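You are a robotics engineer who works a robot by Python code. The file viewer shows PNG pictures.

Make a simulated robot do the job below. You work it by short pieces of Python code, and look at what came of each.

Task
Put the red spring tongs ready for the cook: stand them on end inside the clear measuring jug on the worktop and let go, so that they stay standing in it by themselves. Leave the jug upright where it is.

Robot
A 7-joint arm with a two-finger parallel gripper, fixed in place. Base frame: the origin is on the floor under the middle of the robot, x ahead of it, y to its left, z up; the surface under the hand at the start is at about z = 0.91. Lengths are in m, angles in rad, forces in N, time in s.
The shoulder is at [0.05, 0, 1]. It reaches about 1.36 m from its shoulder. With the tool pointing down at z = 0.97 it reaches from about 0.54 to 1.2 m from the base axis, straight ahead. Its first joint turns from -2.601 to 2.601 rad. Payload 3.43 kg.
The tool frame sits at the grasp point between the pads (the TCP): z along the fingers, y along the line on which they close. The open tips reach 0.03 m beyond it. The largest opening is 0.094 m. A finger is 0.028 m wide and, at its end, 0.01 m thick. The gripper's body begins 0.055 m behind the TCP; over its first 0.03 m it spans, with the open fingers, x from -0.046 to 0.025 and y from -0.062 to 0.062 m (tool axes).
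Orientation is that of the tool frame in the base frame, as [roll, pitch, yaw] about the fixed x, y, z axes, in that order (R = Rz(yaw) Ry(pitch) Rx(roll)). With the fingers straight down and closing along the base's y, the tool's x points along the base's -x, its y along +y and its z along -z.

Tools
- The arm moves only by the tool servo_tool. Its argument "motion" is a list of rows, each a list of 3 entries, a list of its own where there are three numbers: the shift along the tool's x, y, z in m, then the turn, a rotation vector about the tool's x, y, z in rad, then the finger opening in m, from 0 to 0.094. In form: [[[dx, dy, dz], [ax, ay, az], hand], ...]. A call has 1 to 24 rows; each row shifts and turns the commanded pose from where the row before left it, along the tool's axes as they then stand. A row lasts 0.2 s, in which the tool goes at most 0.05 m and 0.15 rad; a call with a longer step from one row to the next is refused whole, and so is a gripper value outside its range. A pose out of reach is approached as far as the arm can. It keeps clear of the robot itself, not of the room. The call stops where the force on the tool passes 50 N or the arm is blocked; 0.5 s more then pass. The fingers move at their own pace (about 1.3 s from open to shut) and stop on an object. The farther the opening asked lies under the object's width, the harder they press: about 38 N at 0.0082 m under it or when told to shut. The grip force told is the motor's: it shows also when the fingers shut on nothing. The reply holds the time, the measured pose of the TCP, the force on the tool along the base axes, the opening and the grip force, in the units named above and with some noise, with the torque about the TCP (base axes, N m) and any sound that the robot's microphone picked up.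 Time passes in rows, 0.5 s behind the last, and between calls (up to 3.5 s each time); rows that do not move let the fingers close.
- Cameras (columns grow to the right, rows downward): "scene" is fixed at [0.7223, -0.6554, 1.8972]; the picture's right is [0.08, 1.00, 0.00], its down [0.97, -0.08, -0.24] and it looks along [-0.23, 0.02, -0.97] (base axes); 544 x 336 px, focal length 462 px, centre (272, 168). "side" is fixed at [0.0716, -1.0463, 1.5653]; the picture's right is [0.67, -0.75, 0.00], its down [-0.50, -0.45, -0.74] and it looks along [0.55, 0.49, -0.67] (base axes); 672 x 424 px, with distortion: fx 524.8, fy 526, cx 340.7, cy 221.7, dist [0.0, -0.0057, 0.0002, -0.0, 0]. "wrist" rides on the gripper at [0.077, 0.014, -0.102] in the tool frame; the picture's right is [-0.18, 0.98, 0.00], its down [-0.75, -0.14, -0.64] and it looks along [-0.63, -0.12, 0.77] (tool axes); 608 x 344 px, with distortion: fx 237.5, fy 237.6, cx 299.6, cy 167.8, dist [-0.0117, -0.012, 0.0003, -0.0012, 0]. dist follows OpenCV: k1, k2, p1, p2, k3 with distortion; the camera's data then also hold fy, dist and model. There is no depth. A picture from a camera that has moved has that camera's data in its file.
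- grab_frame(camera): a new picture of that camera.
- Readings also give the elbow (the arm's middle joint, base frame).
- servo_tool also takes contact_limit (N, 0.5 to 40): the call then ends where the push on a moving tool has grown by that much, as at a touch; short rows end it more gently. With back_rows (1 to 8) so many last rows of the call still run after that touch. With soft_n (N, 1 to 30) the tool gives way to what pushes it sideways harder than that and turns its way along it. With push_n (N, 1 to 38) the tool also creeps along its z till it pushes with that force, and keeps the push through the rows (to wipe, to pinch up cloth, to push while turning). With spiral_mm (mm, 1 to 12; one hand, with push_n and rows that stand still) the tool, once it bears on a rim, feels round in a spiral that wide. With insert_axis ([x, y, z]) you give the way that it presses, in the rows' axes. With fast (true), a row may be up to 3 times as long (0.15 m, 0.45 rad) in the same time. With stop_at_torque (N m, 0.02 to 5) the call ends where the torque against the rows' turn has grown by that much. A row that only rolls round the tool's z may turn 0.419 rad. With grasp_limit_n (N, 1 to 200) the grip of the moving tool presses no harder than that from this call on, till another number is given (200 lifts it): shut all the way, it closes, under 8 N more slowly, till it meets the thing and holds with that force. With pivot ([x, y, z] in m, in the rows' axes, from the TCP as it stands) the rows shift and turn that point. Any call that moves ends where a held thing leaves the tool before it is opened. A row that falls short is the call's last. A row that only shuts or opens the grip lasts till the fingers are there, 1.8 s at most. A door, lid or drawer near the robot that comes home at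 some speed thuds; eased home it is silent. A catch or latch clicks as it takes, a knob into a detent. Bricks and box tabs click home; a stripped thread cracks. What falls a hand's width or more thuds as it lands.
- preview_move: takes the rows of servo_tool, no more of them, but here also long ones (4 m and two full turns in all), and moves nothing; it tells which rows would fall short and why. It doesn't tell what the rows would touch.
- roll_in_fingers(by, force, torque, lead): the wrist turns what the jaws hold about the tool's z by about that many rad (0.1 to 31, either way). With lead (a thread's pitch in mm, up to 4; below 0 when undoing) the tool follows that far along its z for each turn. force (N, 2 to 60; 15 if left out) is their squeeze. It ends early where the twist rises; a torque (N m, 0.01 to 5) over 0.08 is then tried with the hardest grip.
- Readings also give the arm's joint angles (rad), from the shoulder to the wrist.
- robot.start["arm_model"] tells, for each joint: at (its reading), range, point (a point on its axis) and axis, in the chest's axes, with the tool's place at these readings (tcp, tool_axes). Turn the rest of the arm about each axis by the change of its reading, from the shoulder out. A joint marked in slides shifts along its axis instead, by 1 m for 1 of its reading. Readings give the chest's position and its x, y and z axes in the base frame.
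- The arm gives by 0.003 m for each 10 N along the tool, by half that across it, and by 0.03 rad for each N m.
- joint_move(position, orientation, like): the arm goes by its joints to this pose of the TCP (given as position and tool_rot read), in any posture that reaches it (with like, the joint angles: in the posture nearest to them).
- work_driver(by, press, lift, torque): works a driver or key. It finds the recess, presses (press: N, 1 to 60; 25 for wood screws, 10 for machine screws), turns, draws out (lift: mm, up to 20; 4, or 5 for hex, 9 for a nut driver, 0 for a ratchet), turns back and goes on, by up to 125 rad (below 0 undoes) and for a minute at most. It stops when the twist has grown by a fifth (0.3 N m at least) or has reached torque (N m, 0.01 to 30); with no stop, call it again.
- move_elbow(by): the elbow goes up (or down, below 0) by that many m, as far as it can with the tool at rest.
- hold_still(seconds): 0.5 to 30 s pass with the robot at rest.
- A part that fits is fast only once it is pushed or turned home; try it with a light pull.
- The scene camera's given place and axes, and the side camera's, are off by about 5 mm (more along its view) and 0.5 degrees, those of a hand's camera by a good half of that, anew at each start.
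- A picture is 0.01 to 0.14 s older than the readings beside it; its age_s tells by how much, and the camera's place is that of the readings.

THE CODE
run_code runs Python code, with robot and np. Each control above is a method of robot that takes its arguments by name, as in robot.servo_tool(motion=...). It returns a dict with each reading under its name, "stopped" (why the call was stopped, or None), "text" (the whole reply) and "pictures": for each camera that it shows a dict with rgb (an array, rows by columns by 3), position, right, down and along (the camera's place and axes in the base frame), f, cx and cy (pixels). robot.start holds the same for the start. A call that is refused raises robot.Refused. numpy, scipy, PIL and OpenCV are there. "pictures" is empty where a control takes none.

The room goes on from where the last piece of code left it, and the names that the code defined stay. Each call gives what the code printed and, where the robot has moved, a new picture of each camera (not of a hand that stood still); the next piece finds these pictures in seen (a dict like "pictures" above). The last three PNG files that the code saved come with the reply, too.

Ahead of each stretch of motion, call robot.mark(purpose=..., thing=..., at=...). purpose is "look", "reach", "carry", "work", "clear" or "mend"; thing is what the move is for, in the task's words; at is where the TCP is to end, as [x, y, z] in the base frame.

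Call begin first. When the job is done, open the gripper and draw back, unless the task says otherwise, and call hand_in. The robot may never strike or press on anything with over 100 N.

Request:
begin()

```text
The code runs in /workdir/runs/start0.
t: 0.0
position: [0.8219, -0.5465, 1.1405]
tool_rot: [3.141, 0.001, -3.141]
force: [-0.3, 0.1, -0.3]
moment: [0.04, 0.0, -0.02]
finger_gap: 0.094
grasp_force: 0.0
joint angles: [0.616, 1.916, 0.248, 0.258, 0.0, -1.916, -0.616]
elbow: [0.7451, -0.493, 1.3066]
chest position: [0.0005, -0.0008, 1.0002]
chest axes: [[1.0, 0.0, 0.0], [0.0, 1.0, 0.0], [0.0, 0.0, 1.0]]
at 0 s; pictures: scene, wrist, side
```

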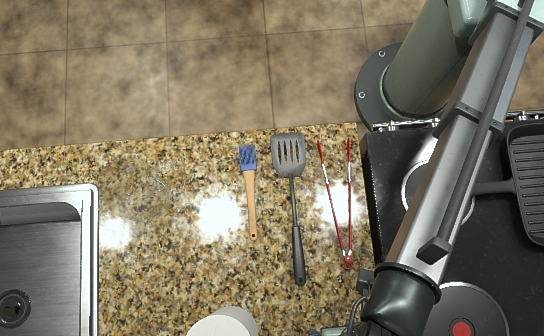

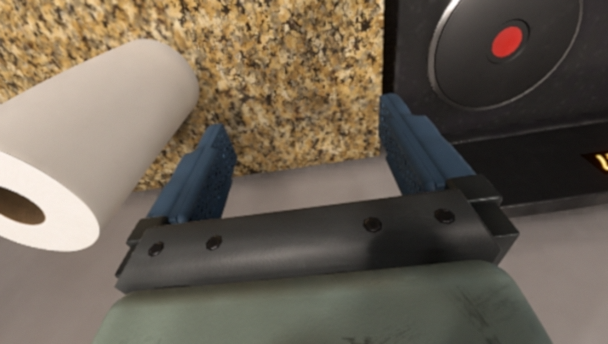

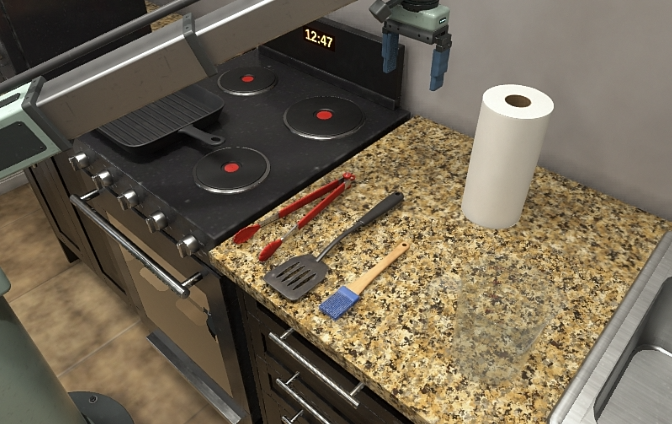

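```python
from PIL import Image
import cv2
S=robot.start
print(S.keys())
print(S['arm_model'])
for k,p in S['pictures'].items():
    print(k,{a:b for a,b in p.items() if a!='rgb'})
def crop(p,x0,y0,x1,y1,s,name):
    im=Image.fromarray(p['rgb'] if isinstance(p,dict) else p).crop((x0,y0,x1,y1)).resize(((x1-x0)*s,(y1-y0)*s),Image.BICUBIC); im.save(name)
crop(S['pictures']['scene'],80,120,240,260,6,'a.png')
crop(S['pictures']['side'],400,230,600,410,5,'b.png')
crop(S['pictures']['side'],215,155,415,330,5,'c.png')
```

```text
dict_keys(['stopped', 'text', 't', 'position', 'tool_rot', 'force', 'moment', 'finger_gap', 'grasp_force', 'joint angles', 'elbow', 'chest position', 'chest axes', 'pictures', 'arm_model'])
{'at': [0.61628, 1.91637, 0.24819, 0.25779, 0.0, -1.91637, -0.6161], 'range': [[-2.56563, 2.56563], [0.66323, 2.40855], [0.0, 0.33161], [0.0, 0.33161], [-2.86234, 2.86234], [-2.00713, 2.00713], [-3.00197, 3.00197]], 'point': [[0.05, 0.0, -0.13], [0.05, 0.0, 0.0], [0.5323, -0.3416, 0.2128], [0.7455, -0.4926, 0.3069], [0.7455, -0.4926, 0.3069], [0.8223, -0.547, 0.3408], [0.8223, -0.547, 0.2758]], 'axis': [[0.0, 0.0, -1.0], [-0.578, -0.8161, 0.0], [0.7678, -0.5438, 0.3388], [0.7678, -0.5438, 0.3388], [0.7678, -0.5438, 0.3388], [-0.578, -0.8161, 0.0], [0.0, 0.0, -1.0]], 'slides': [False, False, True, True, False, False, False], 'tcp': [0.8223, -0.547, 0.1408], 'tool_axes': [[-1.0, 0.0001, 0.0], [0.0001, 1.0, 0.0], [0.0, 0.0, -1.0]]}
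scene {'position': array([ 0.7223, -0.6554,  1.8972]), 'right': array([0.0844, 0.9964, 0.    ]), 'down': array([ 0.9684, -0.0821, -0.2357]), 'along': array([-0.2348,  0.0199, -0.9718]), 'f': 461.6, 'cx': 272.0, 'cy': 168.0, 'age_s': 0.104}
wrist {'position': array([ 0.7448, -0.5337,  1.2417]), 'right': array([ 1.829e-01,  9.831e-01, -3.000e-04]), 'down': array([ 0.7535, -0.14  ,  0.6423]), 'along': array([ 0.6314, -0.1178, -0.7664]), 'f': 237.5, 'cx': 299.6, 'cy': 167.8, 'fy': 237.6, 'dist': array([-0.0117, -0.012 ,  0.0003, -0.0012,  0.    ]), 'model': 'radial', 'age_s': 0.044}
side {'position': array([ 0.0716, -1.0463,  1.5653]), 'right': array([ 0.6654, -0.7465,  0.    ]), 'down': array([-0.5024, -0.4478, -0.7396]), 'along': array([ 0.5521,  0.4921, -0.6731]), 'f': 524.8, 'cx': 340.7, 'cy': 221.7, 'fy': 526.0, 'dist': array([ 0.    , -0.0057,  0.0002, -0.    ,  0.    ]), 'model': 'radial', 'age_s': 0.084}
at 0 s; pictures: a.png, b.png, c.png
```

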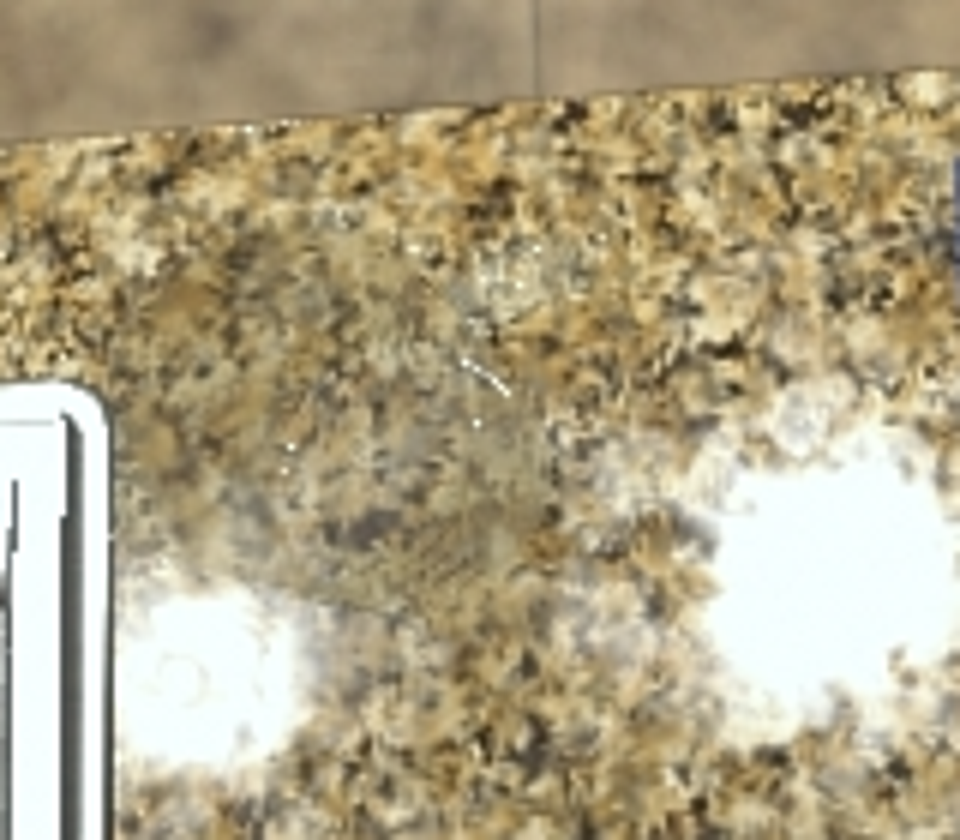

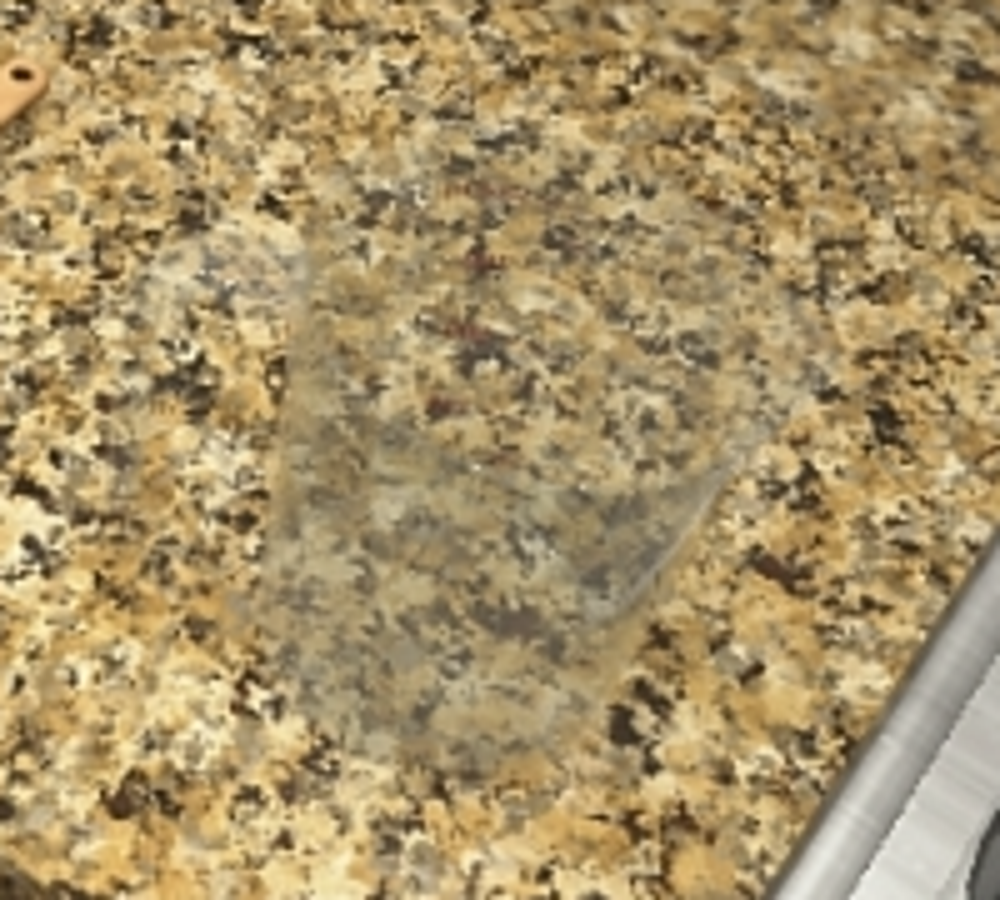

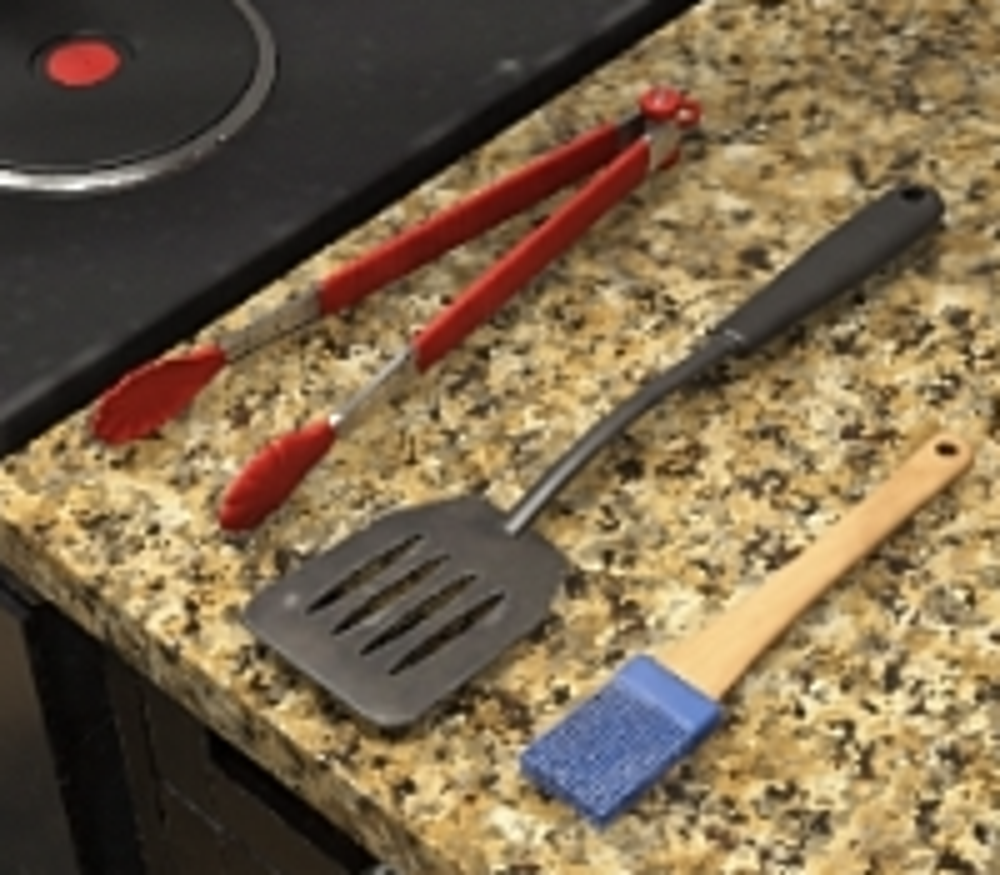

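```python
def avg(cam,n=10):
    L=[]
    for i in range(n):
        r=robot.grab_frame(camera=cam); p=r['pictures'][cam]; L.append(p['rgb'].astype(float))
    q=dict(p); q['f32']=np.mean(L,0); q['rgb']=np.clip(np.round(q['f32']),0,255).astype(np.uint8); print(cam,np.std(L,0).mean(), r.get('t'))
    return q
SC=avg('scene'); SD=avg('side')
def KK(p): return np.array([[p['f'],0,p['cx']],[0,p.get('fy',p['f']),p['cy']],[0,0,1.]])
def DD(p): return np.array(p.get('dist',np.zeros(5)),float)
def RR(p): return np.array([p['right'],p['down'],p['along']],float)
def ray(p,u,v):
    x=cv2.undistortPoints(np.array([[[u,v]]],float),KK(p),DD(p))[0,0]
    d=RR(p).T@np.array([x[0],x[1],1]); return np.array(p['position'],float),d/np.linalg.norm(d)
def onz(p,u,v,z):
    o,d=ray(p,u,v); return o+d*(z-o[2])/d[2]
def proj(p,P):
    P=np.atleast_2d(np.array(P,float)); C=(P-p['position'])@RR(p).T
    return cv2.projectPoints(C,np.zeros(3),np.zeros(3),KK(p),DD(p))[0][:,0]
def tri(*obs):
    A=np.zeros((3,3));b=np.zeros(3);rs=[]
    for p,u,v in obs:
        o,d=ray(p,u,v);M=np.eye(3)-np.outer(d,d);A+=M;b+=M@o;rs.append((o,M))
    P=np.linalg.solve(A,b);return P,[np.linalg.norm(M@(P-o)) for o,M in rs]
np.set_printoptions(precision=4,suppress=True)
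crop(SC,270,120,390,290,6,'a.png')
crop(SD,400,230,600,410,4,'b.png')
crop(SC,80,120,240,260,4,'c.png')
```

```text
scene 0.7030915279327713 None
side 0.7043774738358288 None
at 0 s; pictures: a.png, b.png, c.png
```

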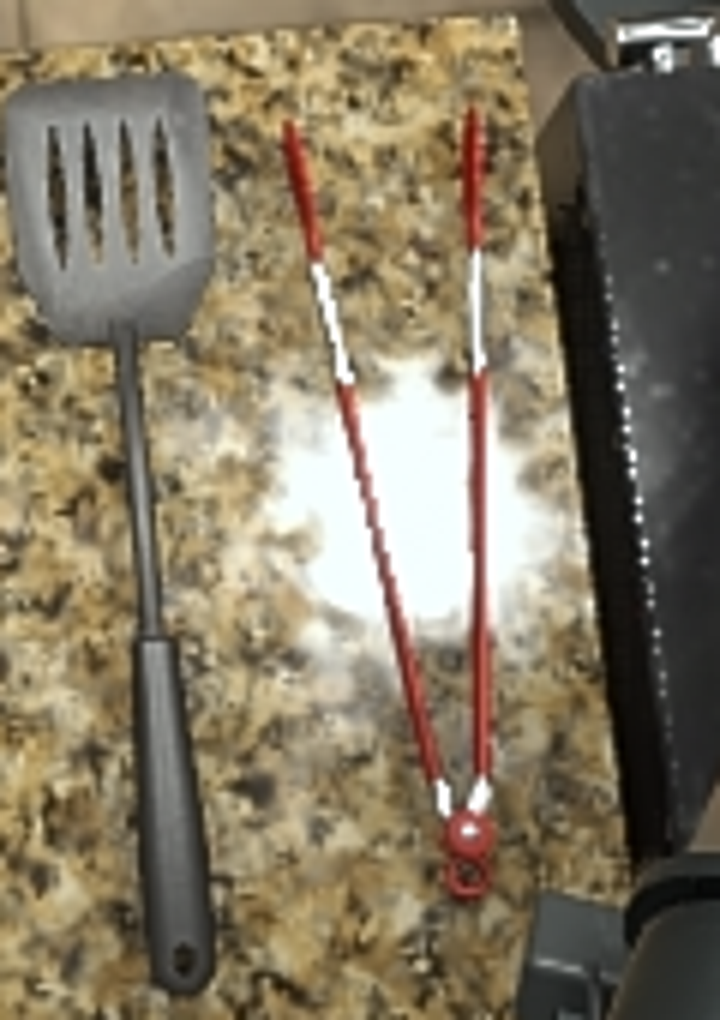

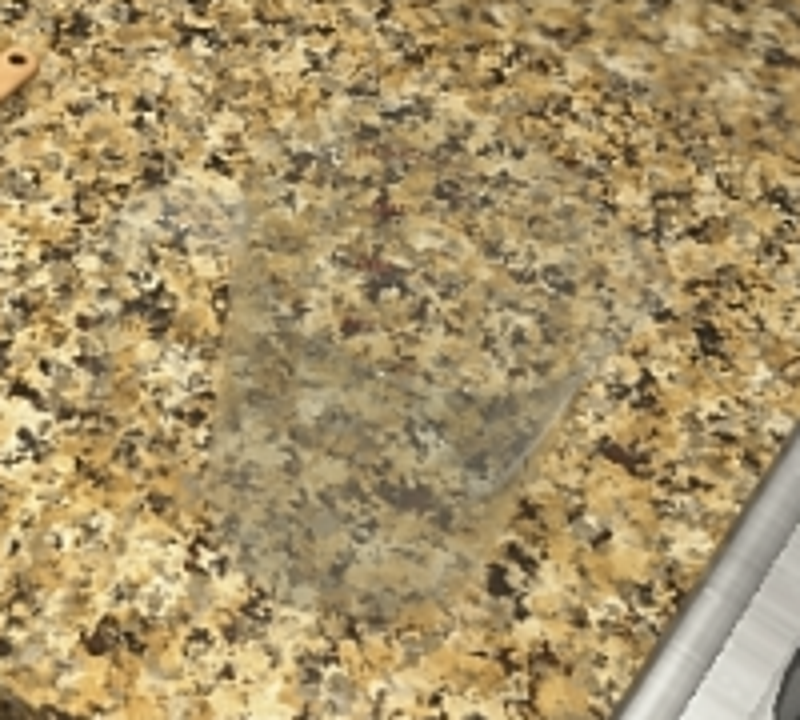

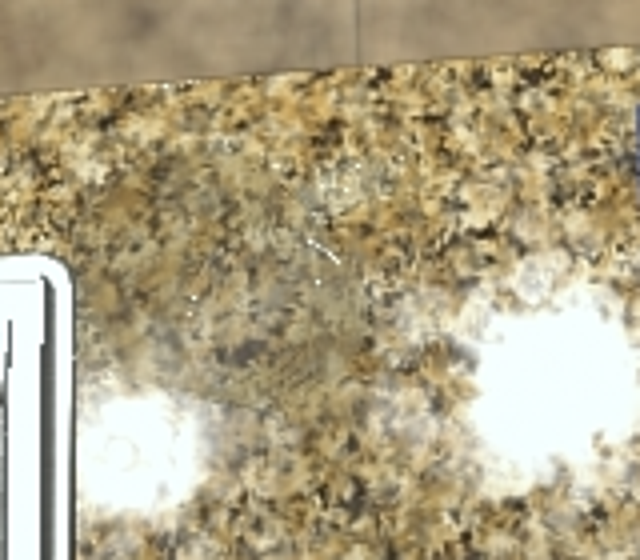

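```python
sc=lambda X,Y:(SC,270+X/6,120+Y/6)
sd=lambda X,Y:(SD,215+X/5,155+Y/5)
pts={'hinge top':(sc(468,832),sd(661,98)),'ring':(sc(467,877),sd(686,112)),
'L grip end top':(sc(346,384),sd(416,340)),'R grip end top':(sc(478,371),sd(322,283)),
'L head start':(sc(317,260),sd(331,422)),'R head start':(sc(475,250),sd(219,345)),
'L tip':(sc(288,122),sd(224,518)),'R tip':(sc(473,106),sd(94,428)),
'L grip start':(sc(436,780),sd(645,138)),'R grip start':(sc(482,776),sd(614,124)),
'spat hole':(sc(184,960),sd(912,193)),'spat handle start':(sc(153,638),sd(732,332))}
for k,v in pts.items(): print(k,*tri(*v))
# orthophoto
def ortho(p,z,x0,x1,y0,y1,res):
    xs=np.arange(x0,x1,res);ys=np.arange(y0,y1,res)
    X,Y=np.meshgrid(xs,ys,indexing='ij')
    uv=proj(p,np.stack([X.ravel(),Y.ravel(),np.full(X.size,z)],1)).reshape(X.shape+(2,)).astype(np.float32)-0.5
    return cv2.remap(p['rgb'],uv[...,0],uv[...,1],cv2.INTER_CUBIC)
o1=ortho(SC,0.91,0.36,0.9,-1.05,-0.4,0.001);o2=ortho(SD,0.91,0.36,0.9,-1.05,-0.4,0.001)
Image.fromarray(np.vstack([o1,o2])).save('a.png')
```

```text
hinge top [ 0.6959 -0.501   0.9376] [np.float64(0.004549048164723413), np.float64(0.004549048164723302)]
ring [ 0.7107 -0.5011  0.9222] [np.float64(0.004939229561538411), np.float64(0.004939229561538484)]
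L grip end top [ 0.5367 -0.5238  0.9311] [np.float64(0.004483657581281899), np.float64(0.004483657581281874)]
R grip end top [ 0.5359 -0.4762  0.931 ] [np.float64(0.00421273210316046), np.float64(0.004212732103160269)]
L head start [ 0.4898 -0.5286  0.9275] [np.float64(0.00455575409220088), np.float64(0.0045557540922008125)]
R head start [ 0.4906 -0.4707  0.9278] [np.float64(0.0037416161633457234), np.float64(0.0037416161633455885)]
L tip [ 0.4362 -0.5328  0.9241] [np.float64(0.0043567541914734335), np.float64(0.00435675419147338)]
R tip [ 0.4357 -0.4644  0.9225] [np.float64(0.004771396108327946), np.float64(0.004771396108328006)]
L grip start [ 0.6774 -0.509   0.9326] [np.float64(0.00453798830389208), np.float64(0.0045379883038919305)]
R grip start [ 0.6773 -0.4928  0.9312] [np.float64(0.004513524934469232), np.float64(0.004513524934469165)]
spat hole [ 0.7298 -0.6006  0.9225] [np.float64(0.004486620944894304), np.float64(0.004486620944894252)]
spat handle start [ 0.6201 -0.6011  0.925 ] [np.float64(0.0050119337173059894), np.float64(0.005011933717305815)]
at 0 s; pictures: a.png
```

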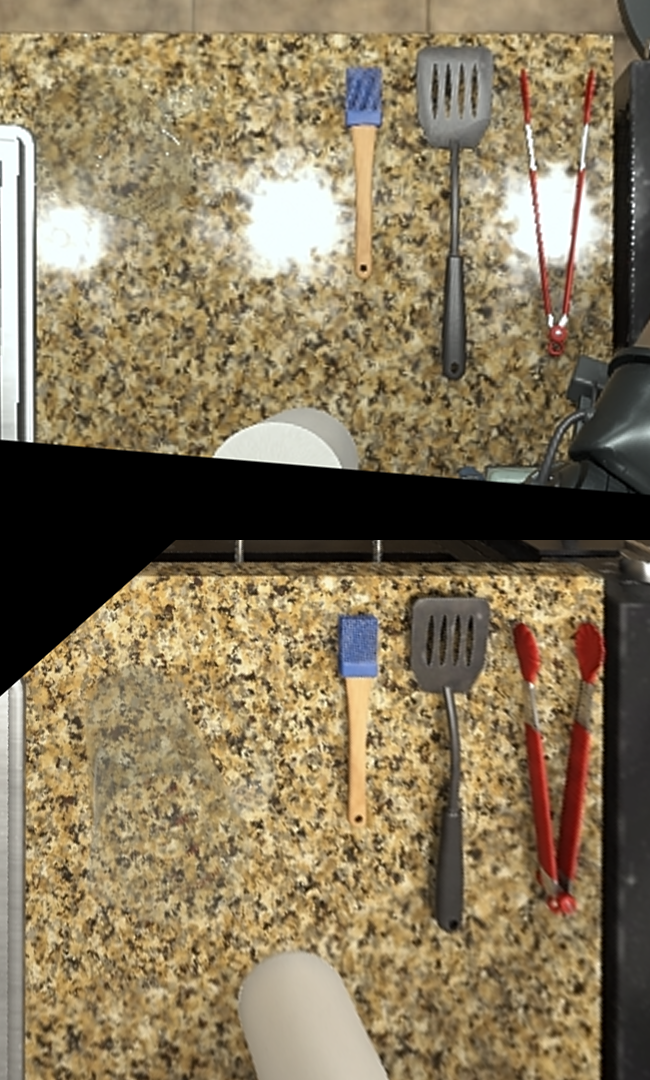

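```python
WR=avg('wrist',5)
def ortho_f(p,z,x0,x1,y0,y1,res):
    xs=np.arange(x0,x1,res);ys=np.arange(y0,y1,res)
    X,Y=np.meshgrid(xs,ys,indexing='ij')
    uv=proj(p,np.stack([X.ravel(),Y.ravel(),np.full(X.size,z)],1)).reshape(X.shape+(2,)).astype(np.float32)-0.5
    return cv2.remap(p['rgb'].astype(np.float32),uv[...,0],uv[...,1],cv2.INTER_CUBIC)
def matches(pa,pb,z=0.91,box=(0.38,1.05,-1.02,-0.44),w=20,s=22,step=25,th=0.7):
    a=ortho_f(pa,z,*box,0.001).mean(2);b=ortho_f(pb,z,*box,0.001).mean(2)
    f=lambda I:cv2.GaussianBlur(I,(0,0),1.3)-cv2.GaussianBlur(I,(0,0),8)
    A=f(a);B=f(b);out=[]
    for i in range(w+s,a.shape[0]-w-s,step):
        for j in range(w+s,a.shape[1]-w-s,step):
            T=A[i-w:i+w+1,j-w:j+w+1]
            if T.std()<8 or a[i-w:i+w+1,j-w:j+w+1].min()<=0: continue
            R=cv2.matchTemplate(B[i-w-s:i+w+s+1,j-w-s:j+w+s+1],T,cv2.TM_CCOEFF_NORMED)
            k=np.unravel_index(R.argmax(),R.shape)
            if R[k]<th or min(k)==0 or max(k)==2*s: continue
            di=0.5*(R[k[0]-1,k[1]]-R[k[0]+1,k[1]])/(R[k[0]-1,k[1]]-2*R[k]+R[k[0]+1,k[1]])
            dj=0.5*(R[k[0],k[1]-1]-R[k[0],k[1]+1])/(R[k[0],k[1]-1]-2*R[k]+R[k[0],k[1]+1])
            Pa=np.array([box[0]+i*.001,box[2]+j*.001,z]);Pb=Pa+np.array([k[0]+di-s,k[1]+dj-s,0])*.001
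            out.append((Pa,Pb,R[k],proj(pa,Pa)[0],proj(pb,Pb)[0]))
    return out
m1=matches(SC,SD);m2=matches(WR,SD);m3=matches(WR,SC)
for m in (m1,m2,m3):
    print(len(m))
    for x in m[::max(1,len(m)//15)]: print(x[0],(x[1]-x[0])*1000,round(x[2],2))
crop(SD,360,0,480,110,8,'a.png')
```

```text
wrist 4.736140897782198 None
212
[ 0.422 -0.903  0.91 ] [ 3.3869 -9.6327  0.    ] 0.76
[ 0.447 -0.928  0.91 ] [  3.1933 -10.0148   0.    ] 0.82
[ 0.472 -0.903  0.91 ] [ 3.1866 -9.8739  0.    ] 0.85
[ 0.497 -0.903  0.91 ] [ 3.1958 -9.9247  0.    ] 0.82
[ 0.522 -0.928  0.91 ] [ 3.1495 -9.988   0.    ] 0.94
[ 0.547 -0.903  0.91 ] [ 3.1893 -9.943   0.    ] 0.91
[ 0.572 -0.628  0.91 ] [ 2.4235 -9.913   0.    ] 0.94
[ 0.622 -0.803  0.91 ] [ 2.9651 -9.7232  0.    ] 0.8
[ 0.647 -0.728  0.91 ] [ 2.6466 -9.8895  0.    ] 0.81
[ 0.672 -0.728  0.91 ] [  2.7853 -10.1428   0.    ] 0.9
[ 0.697 -0.803  0.91 ] [  2.8787 -10.1025   0.    ] 0.95
[ 0.722 -0.878  0.91 ] [  3.2672 -10.1995   0.    ] 0.96
[ 0.747 -0.978  0.91 ] [  3.5803 -10.7151   0.    ] 0.97
[ 0.747 -0.628  0.91 ] [  2.0916 -10.3881   0.    ] 0.97
[ 0.772 -0.678  0.91 ] [  2.1384 -10.301    0.    ] 0.98
[ 0.797 -0.553  0.91 ] [  1.5016 -10.6773   0.    ] 0.95
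76
[ 0.722 -0.878  0.91 ] [-1.8581 -6.4384  0.    ] 0.9
[ 0.747 -0.803  0.91 ] [-1.8824 -6.9025  0.    ] 0.93
[ 0.772 -0.728  0.91 ] [-1.8394 -7.039   0.    ] 0.98
[ 0.797 -0.678  0.91 ] [-2.1442 -7.3184  0.    ] 0.95
[ 0.797 -0.553  0.91 ] [-2.0879 -7.4419  0.    ] 0.93
[ 0.822 -0.603  0.91 ] [-2.0553 -7.4802  0.    ] 0.97
[ 0.847 -0.653  0.91 ] [-2.2034 -7.5039  0.    ] 0.94
[ 0.847 -0.528  0.91 ] [-2.0123 -7.8078  0.    ] 0.98
[ 0.872 -0.578  0.91 ] [-2.132  -7.8917  0.    ] 0.98
[ 0.897 -0.603  0.91 ] [-2.194  -8.0377  0.    ] 0.98
[ 0.922 -0.603  0.91 ] [-2.2209 -8.2386  0.    ] 0.97
[ 0.947 -0.828  0.91 ] [-2.9295 -7.8373  0.    ] 0.77
[ 0.947 -0.528  0.91 ] [-2.4509 -8.6156  0.    ] 0.95
[ 0.972 -0.578  0.91 ] [-2.3682 -8.7367  0.    ] 0.96
[ 0.997 -0.853  0.91 ] [-2.6065 -7.8928  0.    ] 0.87
[ 0.997 -0.503  0.91 ] [-2.5263 -9.0635  0.    ] 0.96
31
[ 0.722 -0.878  0.91 ] [-5.1338  3.7558  0.    ] 0.94
[ 0.747 -0.878  0.91 ] [-5.1658  3.7429  0.    ] 0.98
[ 0.747 -0.828  0.91 ] [-4.9582  3.5529  0.    ] 0.97
[ 0.747 -0.778  0.91 ] [-4.3427  3.2704  0.    ] 0.86
[ 0.772 -0.903  0.91 ] [-5.2978  3.8661  0.    ] 0.8
[ 0.772 -0.728  0.91 ] [-4.5566  3.2154  0.    ] 0.96
[ 0.772 -0.678  0.91 ] [-4.2109  3.1991  0.    ] 0.95
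[ 0.797 -0.703  0.91 ] [-4.3863  3.3189  0.    ] 0.93
[ 0.797 -0.653  0.91 ] [-3.9342  3.1123  0.    ] 0.99
[ 0.797 -0.603  0.91 ] [-3.7103  3.2402  0.    ] 0.98
[ 0.797 -0.553  0.91 ] [-3.5268  3.3274  0.    ] 0.94
[ 0.822 -0.628  0.91 ] [-4.0952  3.017   0.    ] 0.72
[ 0.822 -0.578  0.91 ] [-3.8938  2.8155  0.    ] 0.76
[ 0.872 -0.678  0.91 ] [16.9523 10.5223  0.    ] 0.76
[ 0.897 -0.603  0.91 ] [10.1154 -5.      0.    ] 1.0
[ 0.897 -0.503  0.91 ] [  5.0087 -15.7151   0.    ] 0.89
at 0 s; pictures: a.png
```

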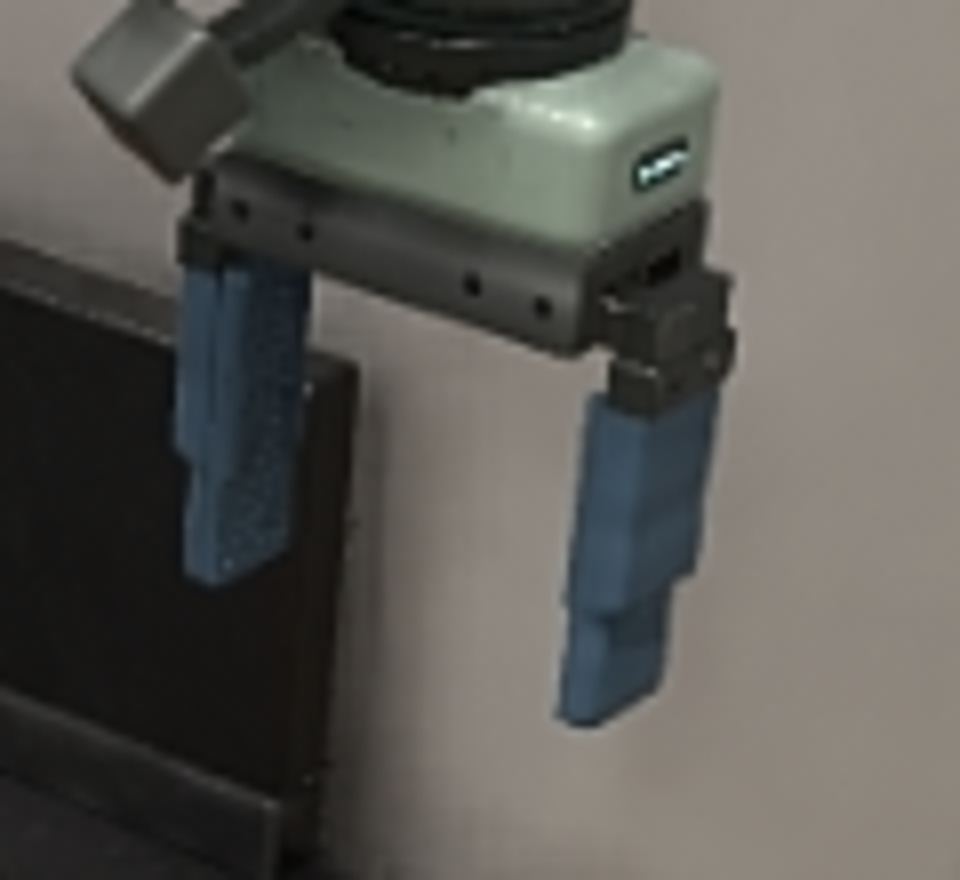

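```python
from scipy.optimize import least_squares
from scipy.spatial.transform import Rotation as Rot
T0=np.array([0.8222,-0.5468,1.1407])
fp=[((-0.014,0.057),(186,575)),((-0.014,0.047),(218,586)),((0.014,0.047),(287,548)),((-0.014,-0.047),(558,718)),((-0.014,-0.057),(592,728)),((0.014,-0.057),(662,688))]
FP=np.array([T0+[a[0],a[1],-0.03] for a,b in fp]);FU=np.array([[360+b[0]/8,b[1]/8] for a,b in fp])
print(proj(SD,FP)-FU)
def corr(p,x):
    q=dict(p);R=Rot.from_rotvec(x[3:6]).as_matrix();q['position']=p['position']+x[:3]
    for k in('right','down','along'):q[k]=R@p[k]
    return q
def onzs(p,uv,z):
    x=cv2.undistortPoints(np.array(uv,float).reshape(-1,1,2),KK(p),DD(p))[:,0]
    d=np.c_[x,np.ones(len(x))]@RR(p);return p['position']+d*((z-p['position'][2])/d[:,2])[:,None]
UV=lambda m:(np.array([x[3] for x in m]),np.array([x[4] for x in m]))
def res(x):
    a,b,c=corr(SC,x[:6]),corr(SD,x[6:12]),corr(WR,x[12:18]);z=0.91+x[18];r=[]
    for (p,q,m) in((a,b,m1),(c,b,m2),(c,a,[k for k in m3 if k[0][0]<0.81])):
        u,v=UV(m);r.append((onzs(p,u,z)-onzs(q,v,z))[:,:2].ravel()/0.0005)
    r.append((proj(b,FP)-FU).ravel()/1.0)
    sg=np.array([.004]*3+[.006]*3);r+= [x[:6]/sg,x[6:12]/sg,x[12:18]/(sg*.55),[x[18]/.004]]
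    return np.concatenate(r)
sol=least_squares(res,np.zeros(19),loss='soft_l1',x_scale=0.003);X=sol.x;print(X[:18].reshape(3,6),X[18],np.sqrt(np.mean(sol.fun**2)))
SC2,SD2,WR2=corr(SC,X[:6]),corr(SD,X[6:12]),corr(WR,X[12:18]);Z=0.91+X[18]
for k,v in pts.items():
    P,e=tri((SC2,)+v[0][1:],(SD2,)+v[1][1:]);print(k,P,round(e[0],4))
# warp scene into side view and vice versa
def warp(src,dst,box,s):
    x0,y0,x1,y1=box;U,V=np.meshgrid(x0+(np.arange((x1-x0)*s)+.5)/s,y0+(np.arange((y1-y0)*s)+.5)/s)
    P=onzs(dst,np.c_[U.ravel(),V.ravel()],Z);uv=proj(src,P).reshape(U.shape+(2,)).astype(np.float32)-.5
    A=cv2.remap(src['f32'].astype(np.float32),uv[...,0],uv[...,1],cv2.INTER_CUBIC)
    B=cv2.remap(dst['f32'].astype(np.float32),(U-.5).astype(np.float32),(V-.5).astype(np.float32),cv2.INTER_CUBIC)
    return A,B
A,B=warp(SC2,SD2,(400,230,600,410),5)
g=lambda I,s:cv2.GaussianBlur(I,(0,0),s)
D=g(B,7)-g(A,4.5)
Image.fromarray(np.clip(128+2.5*D,0,255).astype(np.uint8)).save('a.png')
A,B=warp(SD2,SC2,(80,120,240,260),6)
D=g(B,4)-g(A,5.5)
Image.fromarray(np.clip(128+2.5*D,0,255).astype(np.uint8)).save('b.png')
```

```text
[[-2.8148 -1.0582]
 [-2.625  -0.7908]
 [-2.1268 -1.1438]
 [-3.5868 -1.0051]
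 [-3.1748 -0.427 ]
 [-3.0638 -1.1018]]
[[ 0.0004  0.0003 -0.0006 -0.0036 -0.0028  0.0028]
 [-0.0002  0.002  -0.0057  0.0046 -0.0043  0.0034]
 [-0.0006 -0.0007  0.0004  0.0033  0.0006 -0.0013]] -0.0009061026845452694 1.2854324220516986
hinge top [ 0.696  -0.5008  0.9395] 0.0002
ring [ 0.7108 -0.5008  0.9244] 0.0001
L grip end top [ 0.5372 -0.5242  0.9327] 0.0001
R grip end top [ 0.5362 -0.4768  0.9327] 0.0003
L head start [ 0.4905 -0.5293  0.929 ] 0.0
R head start [ 0.491  -0.4716  0.9294] 0.0007
L tip [ 0.437  -0.5337  0.9256] 0.0001
R tip [ 0.4364 -0.4657  0.9241] 0.0004
L grip start [ 0.6775 -0.5088  0.9345] 0.0002
R grip start [ 0.6774 -0.4927  0.9331] 0.0002
spat hole [ 0.7301 -0.5999  0.9245] 0.0004
spat handle start [ 0.6207 -0.6008  0.9266] 0.0002
at 0 s; pictures: a.png, b.png
```

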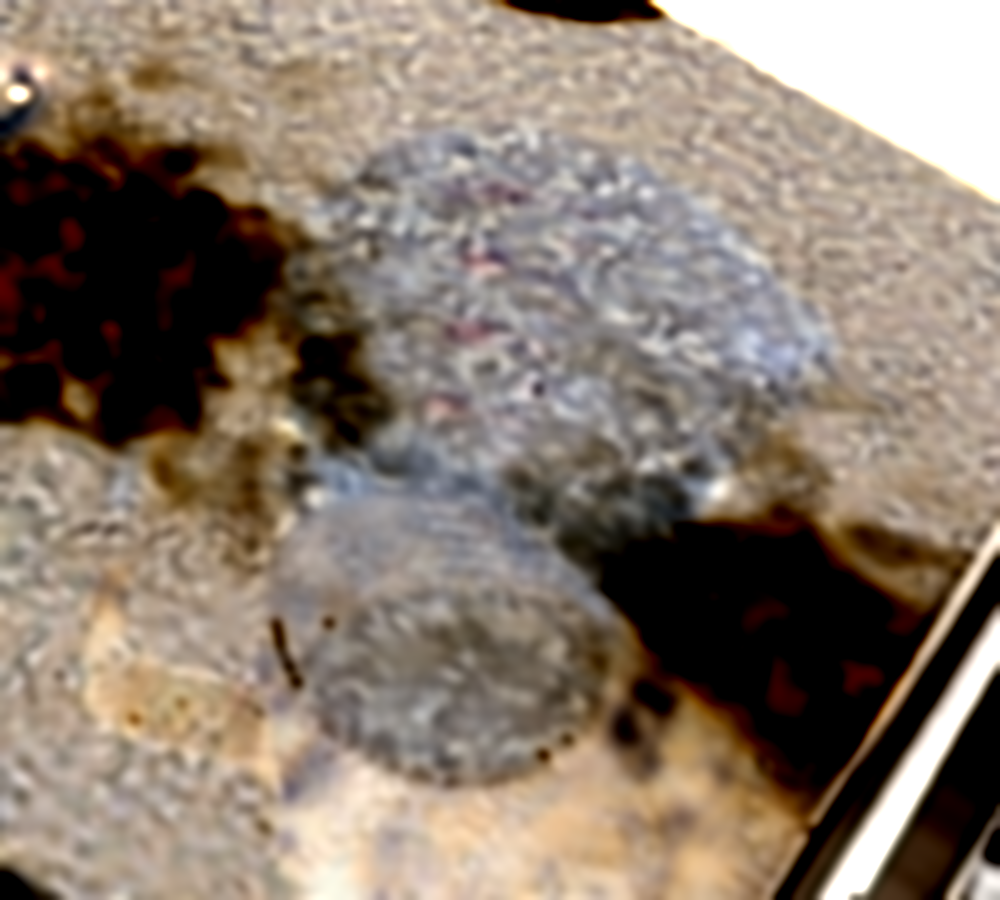

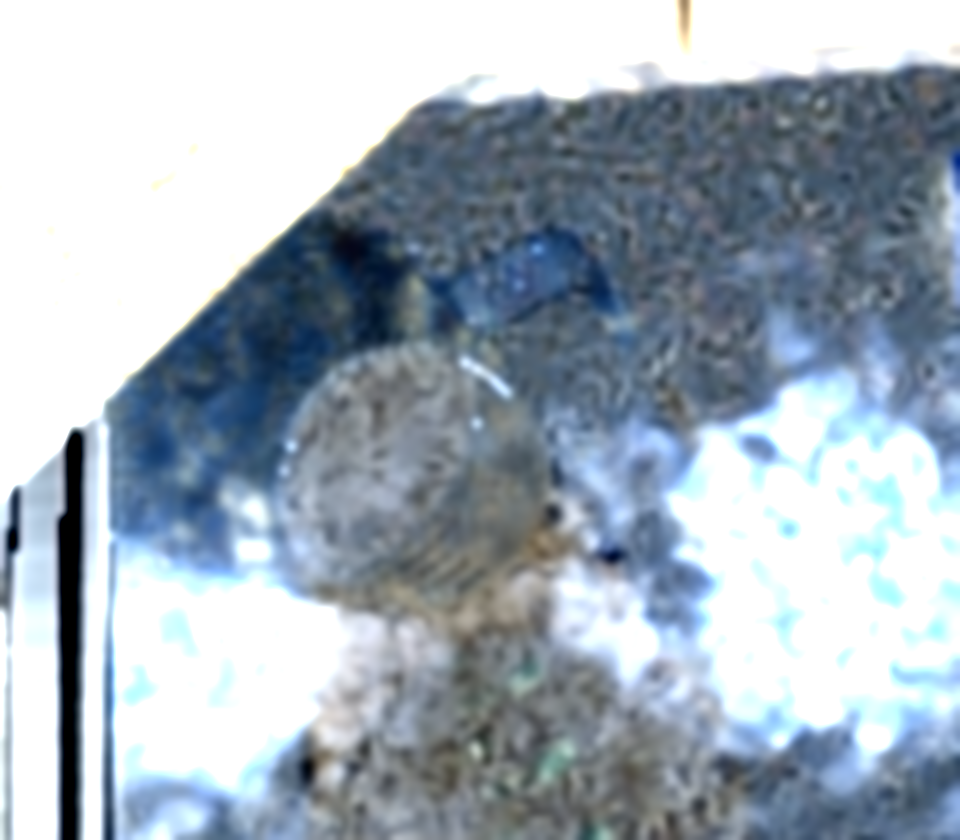

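```python
th=np.linspace(0,2*np.pi,361)
def circ(c,r,z): return np.c_[c[0]+r*np.cos(th),c[1]+r*np.sin(th),np.full(len(th),z)]
sp=np.array([(330,195),(380,150),(450,132),(530,130),(610,148),(690,192),(302,250),(285,400),(265,600),(735,475),(650,630),(620,690),(330,750),(400,780),(460,787),(540,765),(590,730)])/5+[400,230]
cp=np.array([(550,470),(535,545),(480,595),(410,612),(330,605),(250,580),(510,385),(420,270),(330,222),(230,225),(150,275),(110,350)])/6+[80,120]
def hd(p,x,U):
    H=cv2.convexHull(np.vstack([proj(p,circ(x[:2],x[2],Z)),proj(p,circ(x[:2],x[3],Z+x[4]))]).astype(np.float32))
    return np.array([cv2.pointPolygonTest(H,(float(u),float(v)),True) for u,v in U])
f=lambda x:np.r_[hd(SD2,x,sp),0.7*hd(SC2,x,cp)]
s=least_squares(f,[0.53,-0.9,0.05,0.06,0.14],diff_step=1e-3,loss='soft_l1');J=s.x;print(J,s.fun)
def over(p,box,s,name,curves,img=None):
    x0,y0,x1,y1=box
    im=np.array(Image.fromarray(p['rgb']).crop(box).resize(((x1-x0)*s,(y1-y0)*s),Image.BICUBIC)) if img is None else img.copy()
    for C in curves:
        for u in (proj(p,C)-[x0,y0])*s:
            if np.abs(u).max()<1e4: cv2.circle(im,(int(u[0]),int(u[1])),1,(0,255,255),-1)
    Image.fromarray(im).save(name)
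cv=[circ(J[:2],J[2],Z)[::6],circ(J[:2],J[3],Z+J[4])[::6]]
over(SD2,(400,230,600,410),5,'a.png',cv);over(SC2,(80,120,240,260),6,'b.png',cv)
# towel, stove
print('towel top',tri((SD2,518,101),(WR2,15,207)))
print('towel base front',onz(SD2,492,228,Z),onz(SD2,462,208,Z),onz(SD2,521,214,Z))
print('wall',onz(SD2,411,115,Z),onz(SD2,600,192,Z))
crop(SD,170,120,400,290,5,'c.png')
```

```text
[ 0.5345 -0.9113  0.0497  0.0588  0.1472] [ 0.3511 -0.3053  0.3487  0.0004 -0.3246  0.0084 -0.7305 -0.1667  1.0878
 -0.0607 -0.1699 -0.7204 -1.901  -0.7765  0.124   1.6562  0.5722 -0.0725
 -0.7971 -0.3424  0.2087 -0.3362  0.6864  0.7945  1.0149  0.7153 -0.1393
 -0.3862  0.3242]
towel top (array([ 0.8273, -0.75  ,  1.1384]), [np.float64(0.0001555414840866199), np.float64(0.00015554148408703994)])
towel base front [ 0.7818 -0.7783  0.9091] [ 0.7934 -0.7071  0.9091] [ 0.8527 -0.7993  0.9091]
wall [ 1.006  -0.4314  0.9091] [ 1.0176 -0.8841  0.9091]
at 0 s; pictures: a.png, b.png, c.png
```

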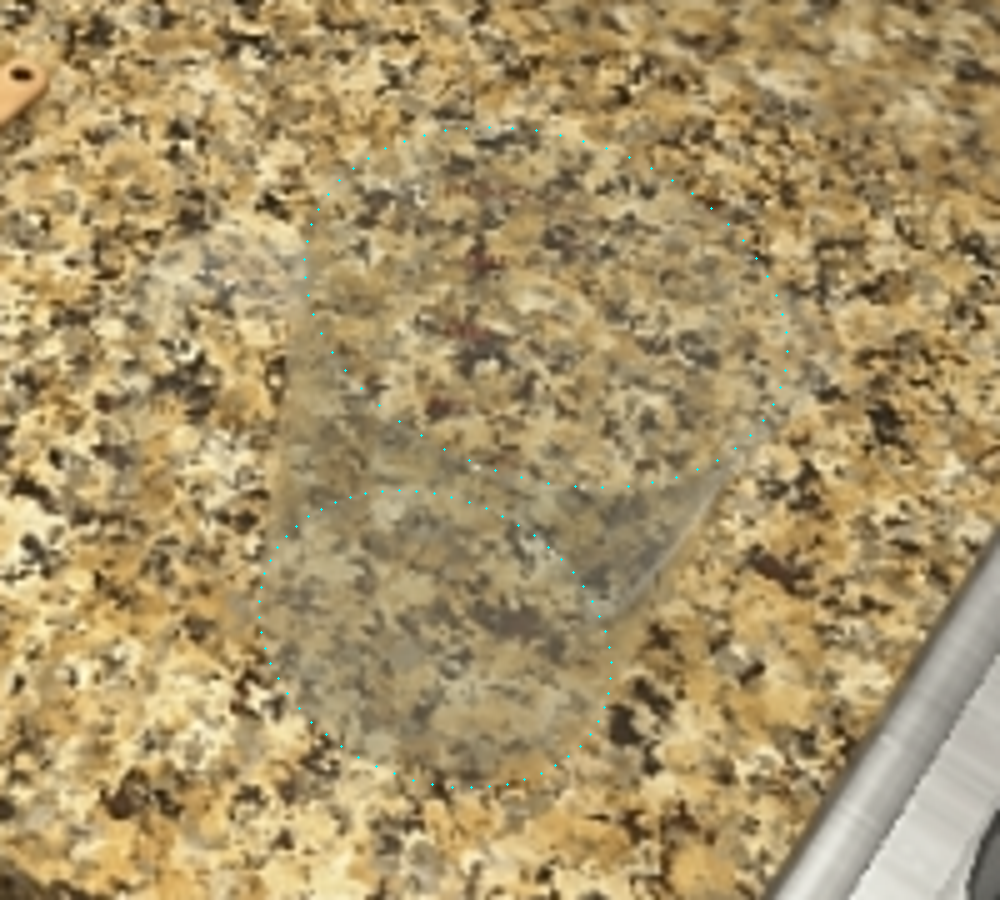

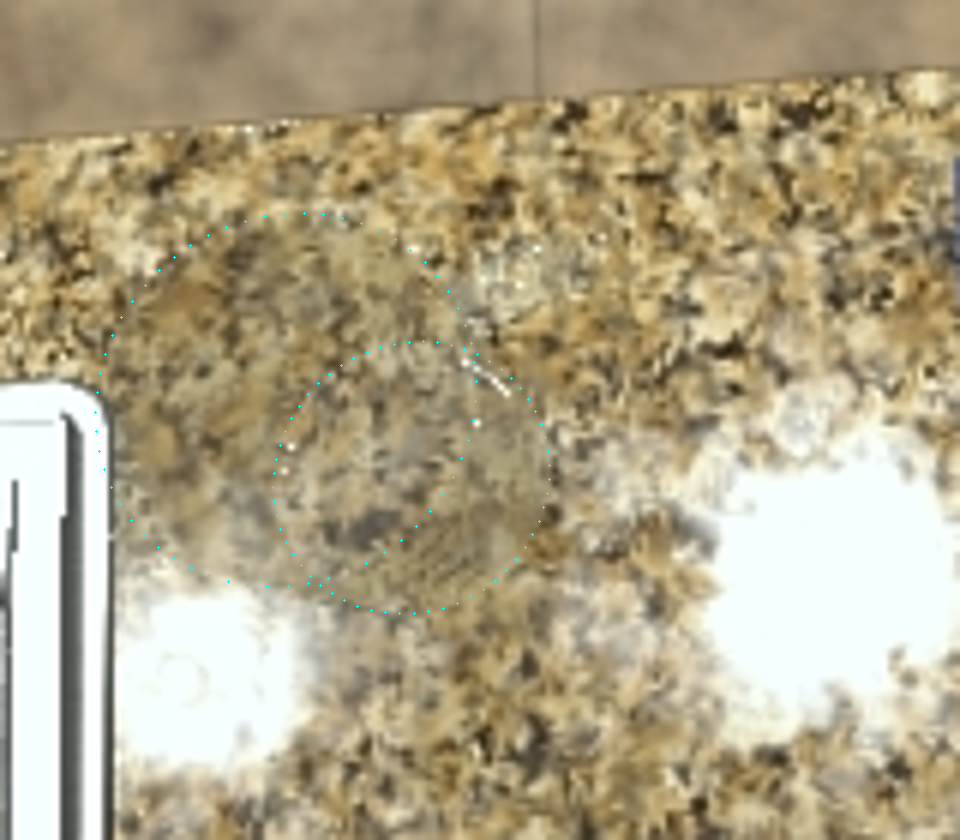

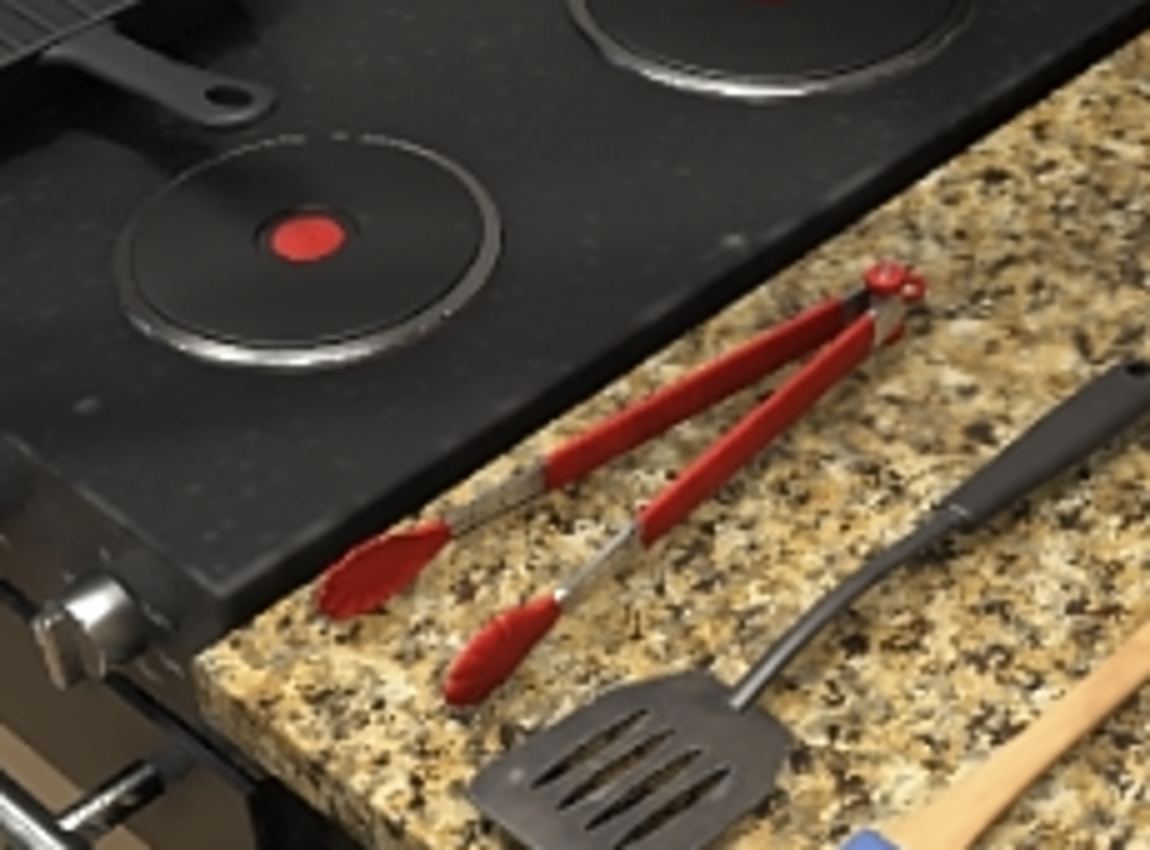

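```python
from scipy.spatial.transform import Slerp
from scipy.interpolate import CubicSpline
def pose(r): return np.array(r['position'],float),Rot.from_euler('xyz',r['tool_rot']).as_matrix()
Rdown=np.diag([-1.,1,-1])
Ry=lambda deg:Rot.from_euler('y',deg,degrees=True).as_matrix()
def rows(P,R,L):
    out=[]
    for p,r,g in L:
        out.append([[float(v) for v in R.T@(p-P)],[float(v) for v in Rot.from_matrix(R.T@r).as_rotvec()],float(g)]);P,R=p,r
    return out
def ease(n,a=0.25):
    t=np.linspace(0,1,2001);v=np.minimum(1,np.minimum(t,1-t)/a);v=np.sin(v*np.pi/2);s=np.cumsum(v);s/=s[-1]
    return np.interp(np.arange(1,n+1)/n,t,s)
def bez(C,t):
    C=[np.array(c,float) for c in C]
    while len(C)>1: C=[a*(1-t)+b*t for a,b in zip(C[:-1],C[1:])]
    return C[0]
def chk(m): print(len(m),'max step',max(np.linalg.norm(x[0]) for x in m),max(np.linalg.norm(x[1]) for x in m))
AL=15
Rg=Ry(AL)@Rdown;print(Rg)
G=np.array([0.632,-0.5006,0.924])
Pg=G-Rg[:,2]*(0.9455-0.924)/np.cos(np.radians(AL));Ppre=Pg-0.055*Rg[:,2];print(Pg,Ppre)
P0,R0=pose(S)
C=[P0,P0+[-0.07,0.03,-0.005],Ppre-0.08*Rg[:,2],Ppre]
L=[(bez(C,s),Ry(AL*s)@Rdown,0.094+(0.062-0.094)*s) for s in ease(9)]
mA=rows(P0,R0,L);chk(mA)
print(robot.preview_move(motion=mA)['text'])
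TIP=np.array([0.4355,-0.5,0.924]);tipT=Rg.T@(TIP-Pg)
Rf=Ry(-71)@Rg;Pf=np.array([J[0]-0.013,J[1],0.915])-Rf@tipT;print(Pf,Rf[:,2],'cam',Pf+Rf@[0.077,0.014,-0.102])
L2=[(Ppre,Rg,.06),(Pg,Rg,.06),(Pg+[0,0,.06],Ry(-5)@Rg,.06),(Pg+[0,-.15,.22],Ry(-40)@Rg,.06),(Pf+[0.02,0,.18],Rf,.06),(Pf,Rf,.06)]
print(robot.preview_move(motion=rows(P0,R0,L2))['text'])
print('stove corner',tri((SC2,270+580/6,120+78/6),(SD2,170+222/5,120+592/5)))
print('pan handle',onz(SD2,170+230/5,120+100/5,0.97))
```

```text
[[-0.9659  0.     -0.2588]
 [ 0.      1.      0.    ]
 [ 0.2588  0.     -0.9659]]
[ 0.6378 -0.5006  0.9455] [ 0.652  -0.5006  0.9986]
9 max step 0.0331810752228057 0.03554745050011685
would fall short: row 3, 4, 5, 6, 7, 8 (row 3: the arm would meet the robot's body; short by 0.032 m and 0.035 rad; another posture of the arm reaches the last pose)
[ 0.5671 -0.9119  1.1132] [ 0.829   0.     -0.5592] cam [ 0.4394 -0.8979  1.1064]
would fall short: row 1, 2, 3 (row 1: the arm would meet the robot's body; short by 0.16 m and 0.192 rad; another posture of the arm reaches the last pose)
stove corner (array([ 0.4249, -0.4221,  0.9099]), [np.float64(0.0006849300813057763), np.float64(0.0006849300813058508)])
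pan handle [ 0.5747 -0.2517  0.97  ]
at 0 s; pictures: scene, wrist, side
```

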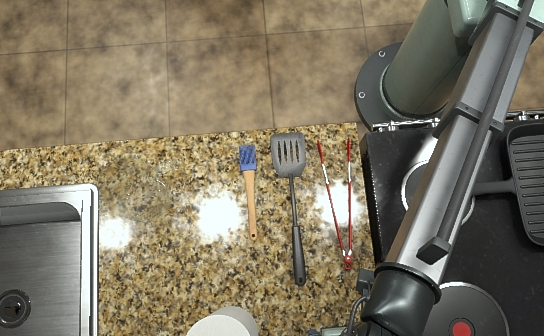

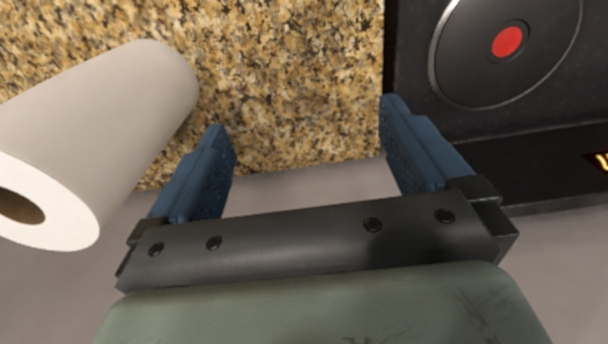

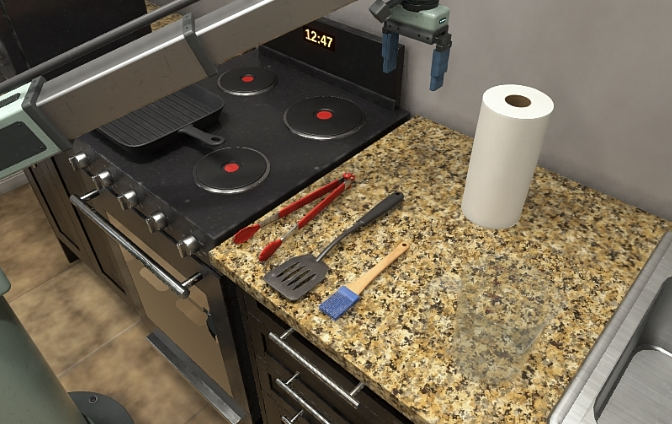

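```python
def bend(P,R):
    W=P-0.2*R[:,2]-[0.05,0,1];l=np.linalg.norm(W);return round(float(np.degrees(np.arccos(W@R[:,2]/l))),1),round(float(l),3)
print([bend(p,r) for p,r,g in L]);print([bend(p,r) for p,r,g in L2])
def approach(AL,n=10,pw=3):
    Rg=Ry(AL)@Rdown;a=np.radians(AL);zt=0.913+0.03*np.cos(a)+0.014*np.sin(a)
    Pg=G-Rg[:,2]*(zt-0.924)/np.cos(a);Ppre=Pg-0.045*Rg[:,2]
    C=[P0,P0+[-0.07,0.03,-0.03],Ppre-0.07*Rg[:,2],Ppre]
    return Pg,Rg,Ppre,[(bez(C,s),Ry(AL*s**pw)@Rdown,0.094+(0.062-0.094)*min(1,s*1.5)) for s in ease(n)]
for AL in(15,12,10,8,5,0):
    Pg,Rg,Ppre,L=approach(AL);L=L+[(Pg,Rg,0.062)]
    print(AL,[bend(p,r)[0] for p,r,g in L],robot.preview_move(motion=rows(P0,R0,L))['text'])
```

```text
[(110.5, 0.997), (112.0, 0.976), (113.4, 0.95), (114.5, 0.924), (115.1, 0.9), (115.4, 0.878), (115.3, 0.86), (115.0, 0.849), (114.8, 0.845)]
[(114.8, 0.845), (111.3, 0.824), (111.9, 0.824), (96.5, 0.893), (85.6, 1.065), (80.5, 1.003)]
15 [109.8, 109.7, 109.6, 109.6, 109.7, 110.2, 111.0, 112.2, 113.6, 114.2, 111.3] every row is in reach
12 [109.8, 109.7, 109.6, 109.5, 109.5, 109.7, 110.2, 110.9, 111.7, 112.1, 109.2] every row is in reach
10 [109.8, 109.7, 109.6, 109.4, 109.4, 109.4, 109.6, 110.0, 110.5, 110.8, 107.8] every row is in reach
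8 [109.8, 109.7, 109.5, 109.4, 109.3, 109.1, 109.1, 109.1, 109.3, 109.4, 106.4] every row is in reach
5 [109.8, 109.7, 109.5, 109.3, 109.0, 108.7, 108.3, 107.8, 107.4, 107.3, 104.2] every row is in reach
0 [109.8, 109.7, 109.5, 109.2, 108.6, 107.9, 106.9, 105.6, 104.3, 103.8, 100.6] every row is in reach
at 0 s; pictures: scene, wrist, side
```

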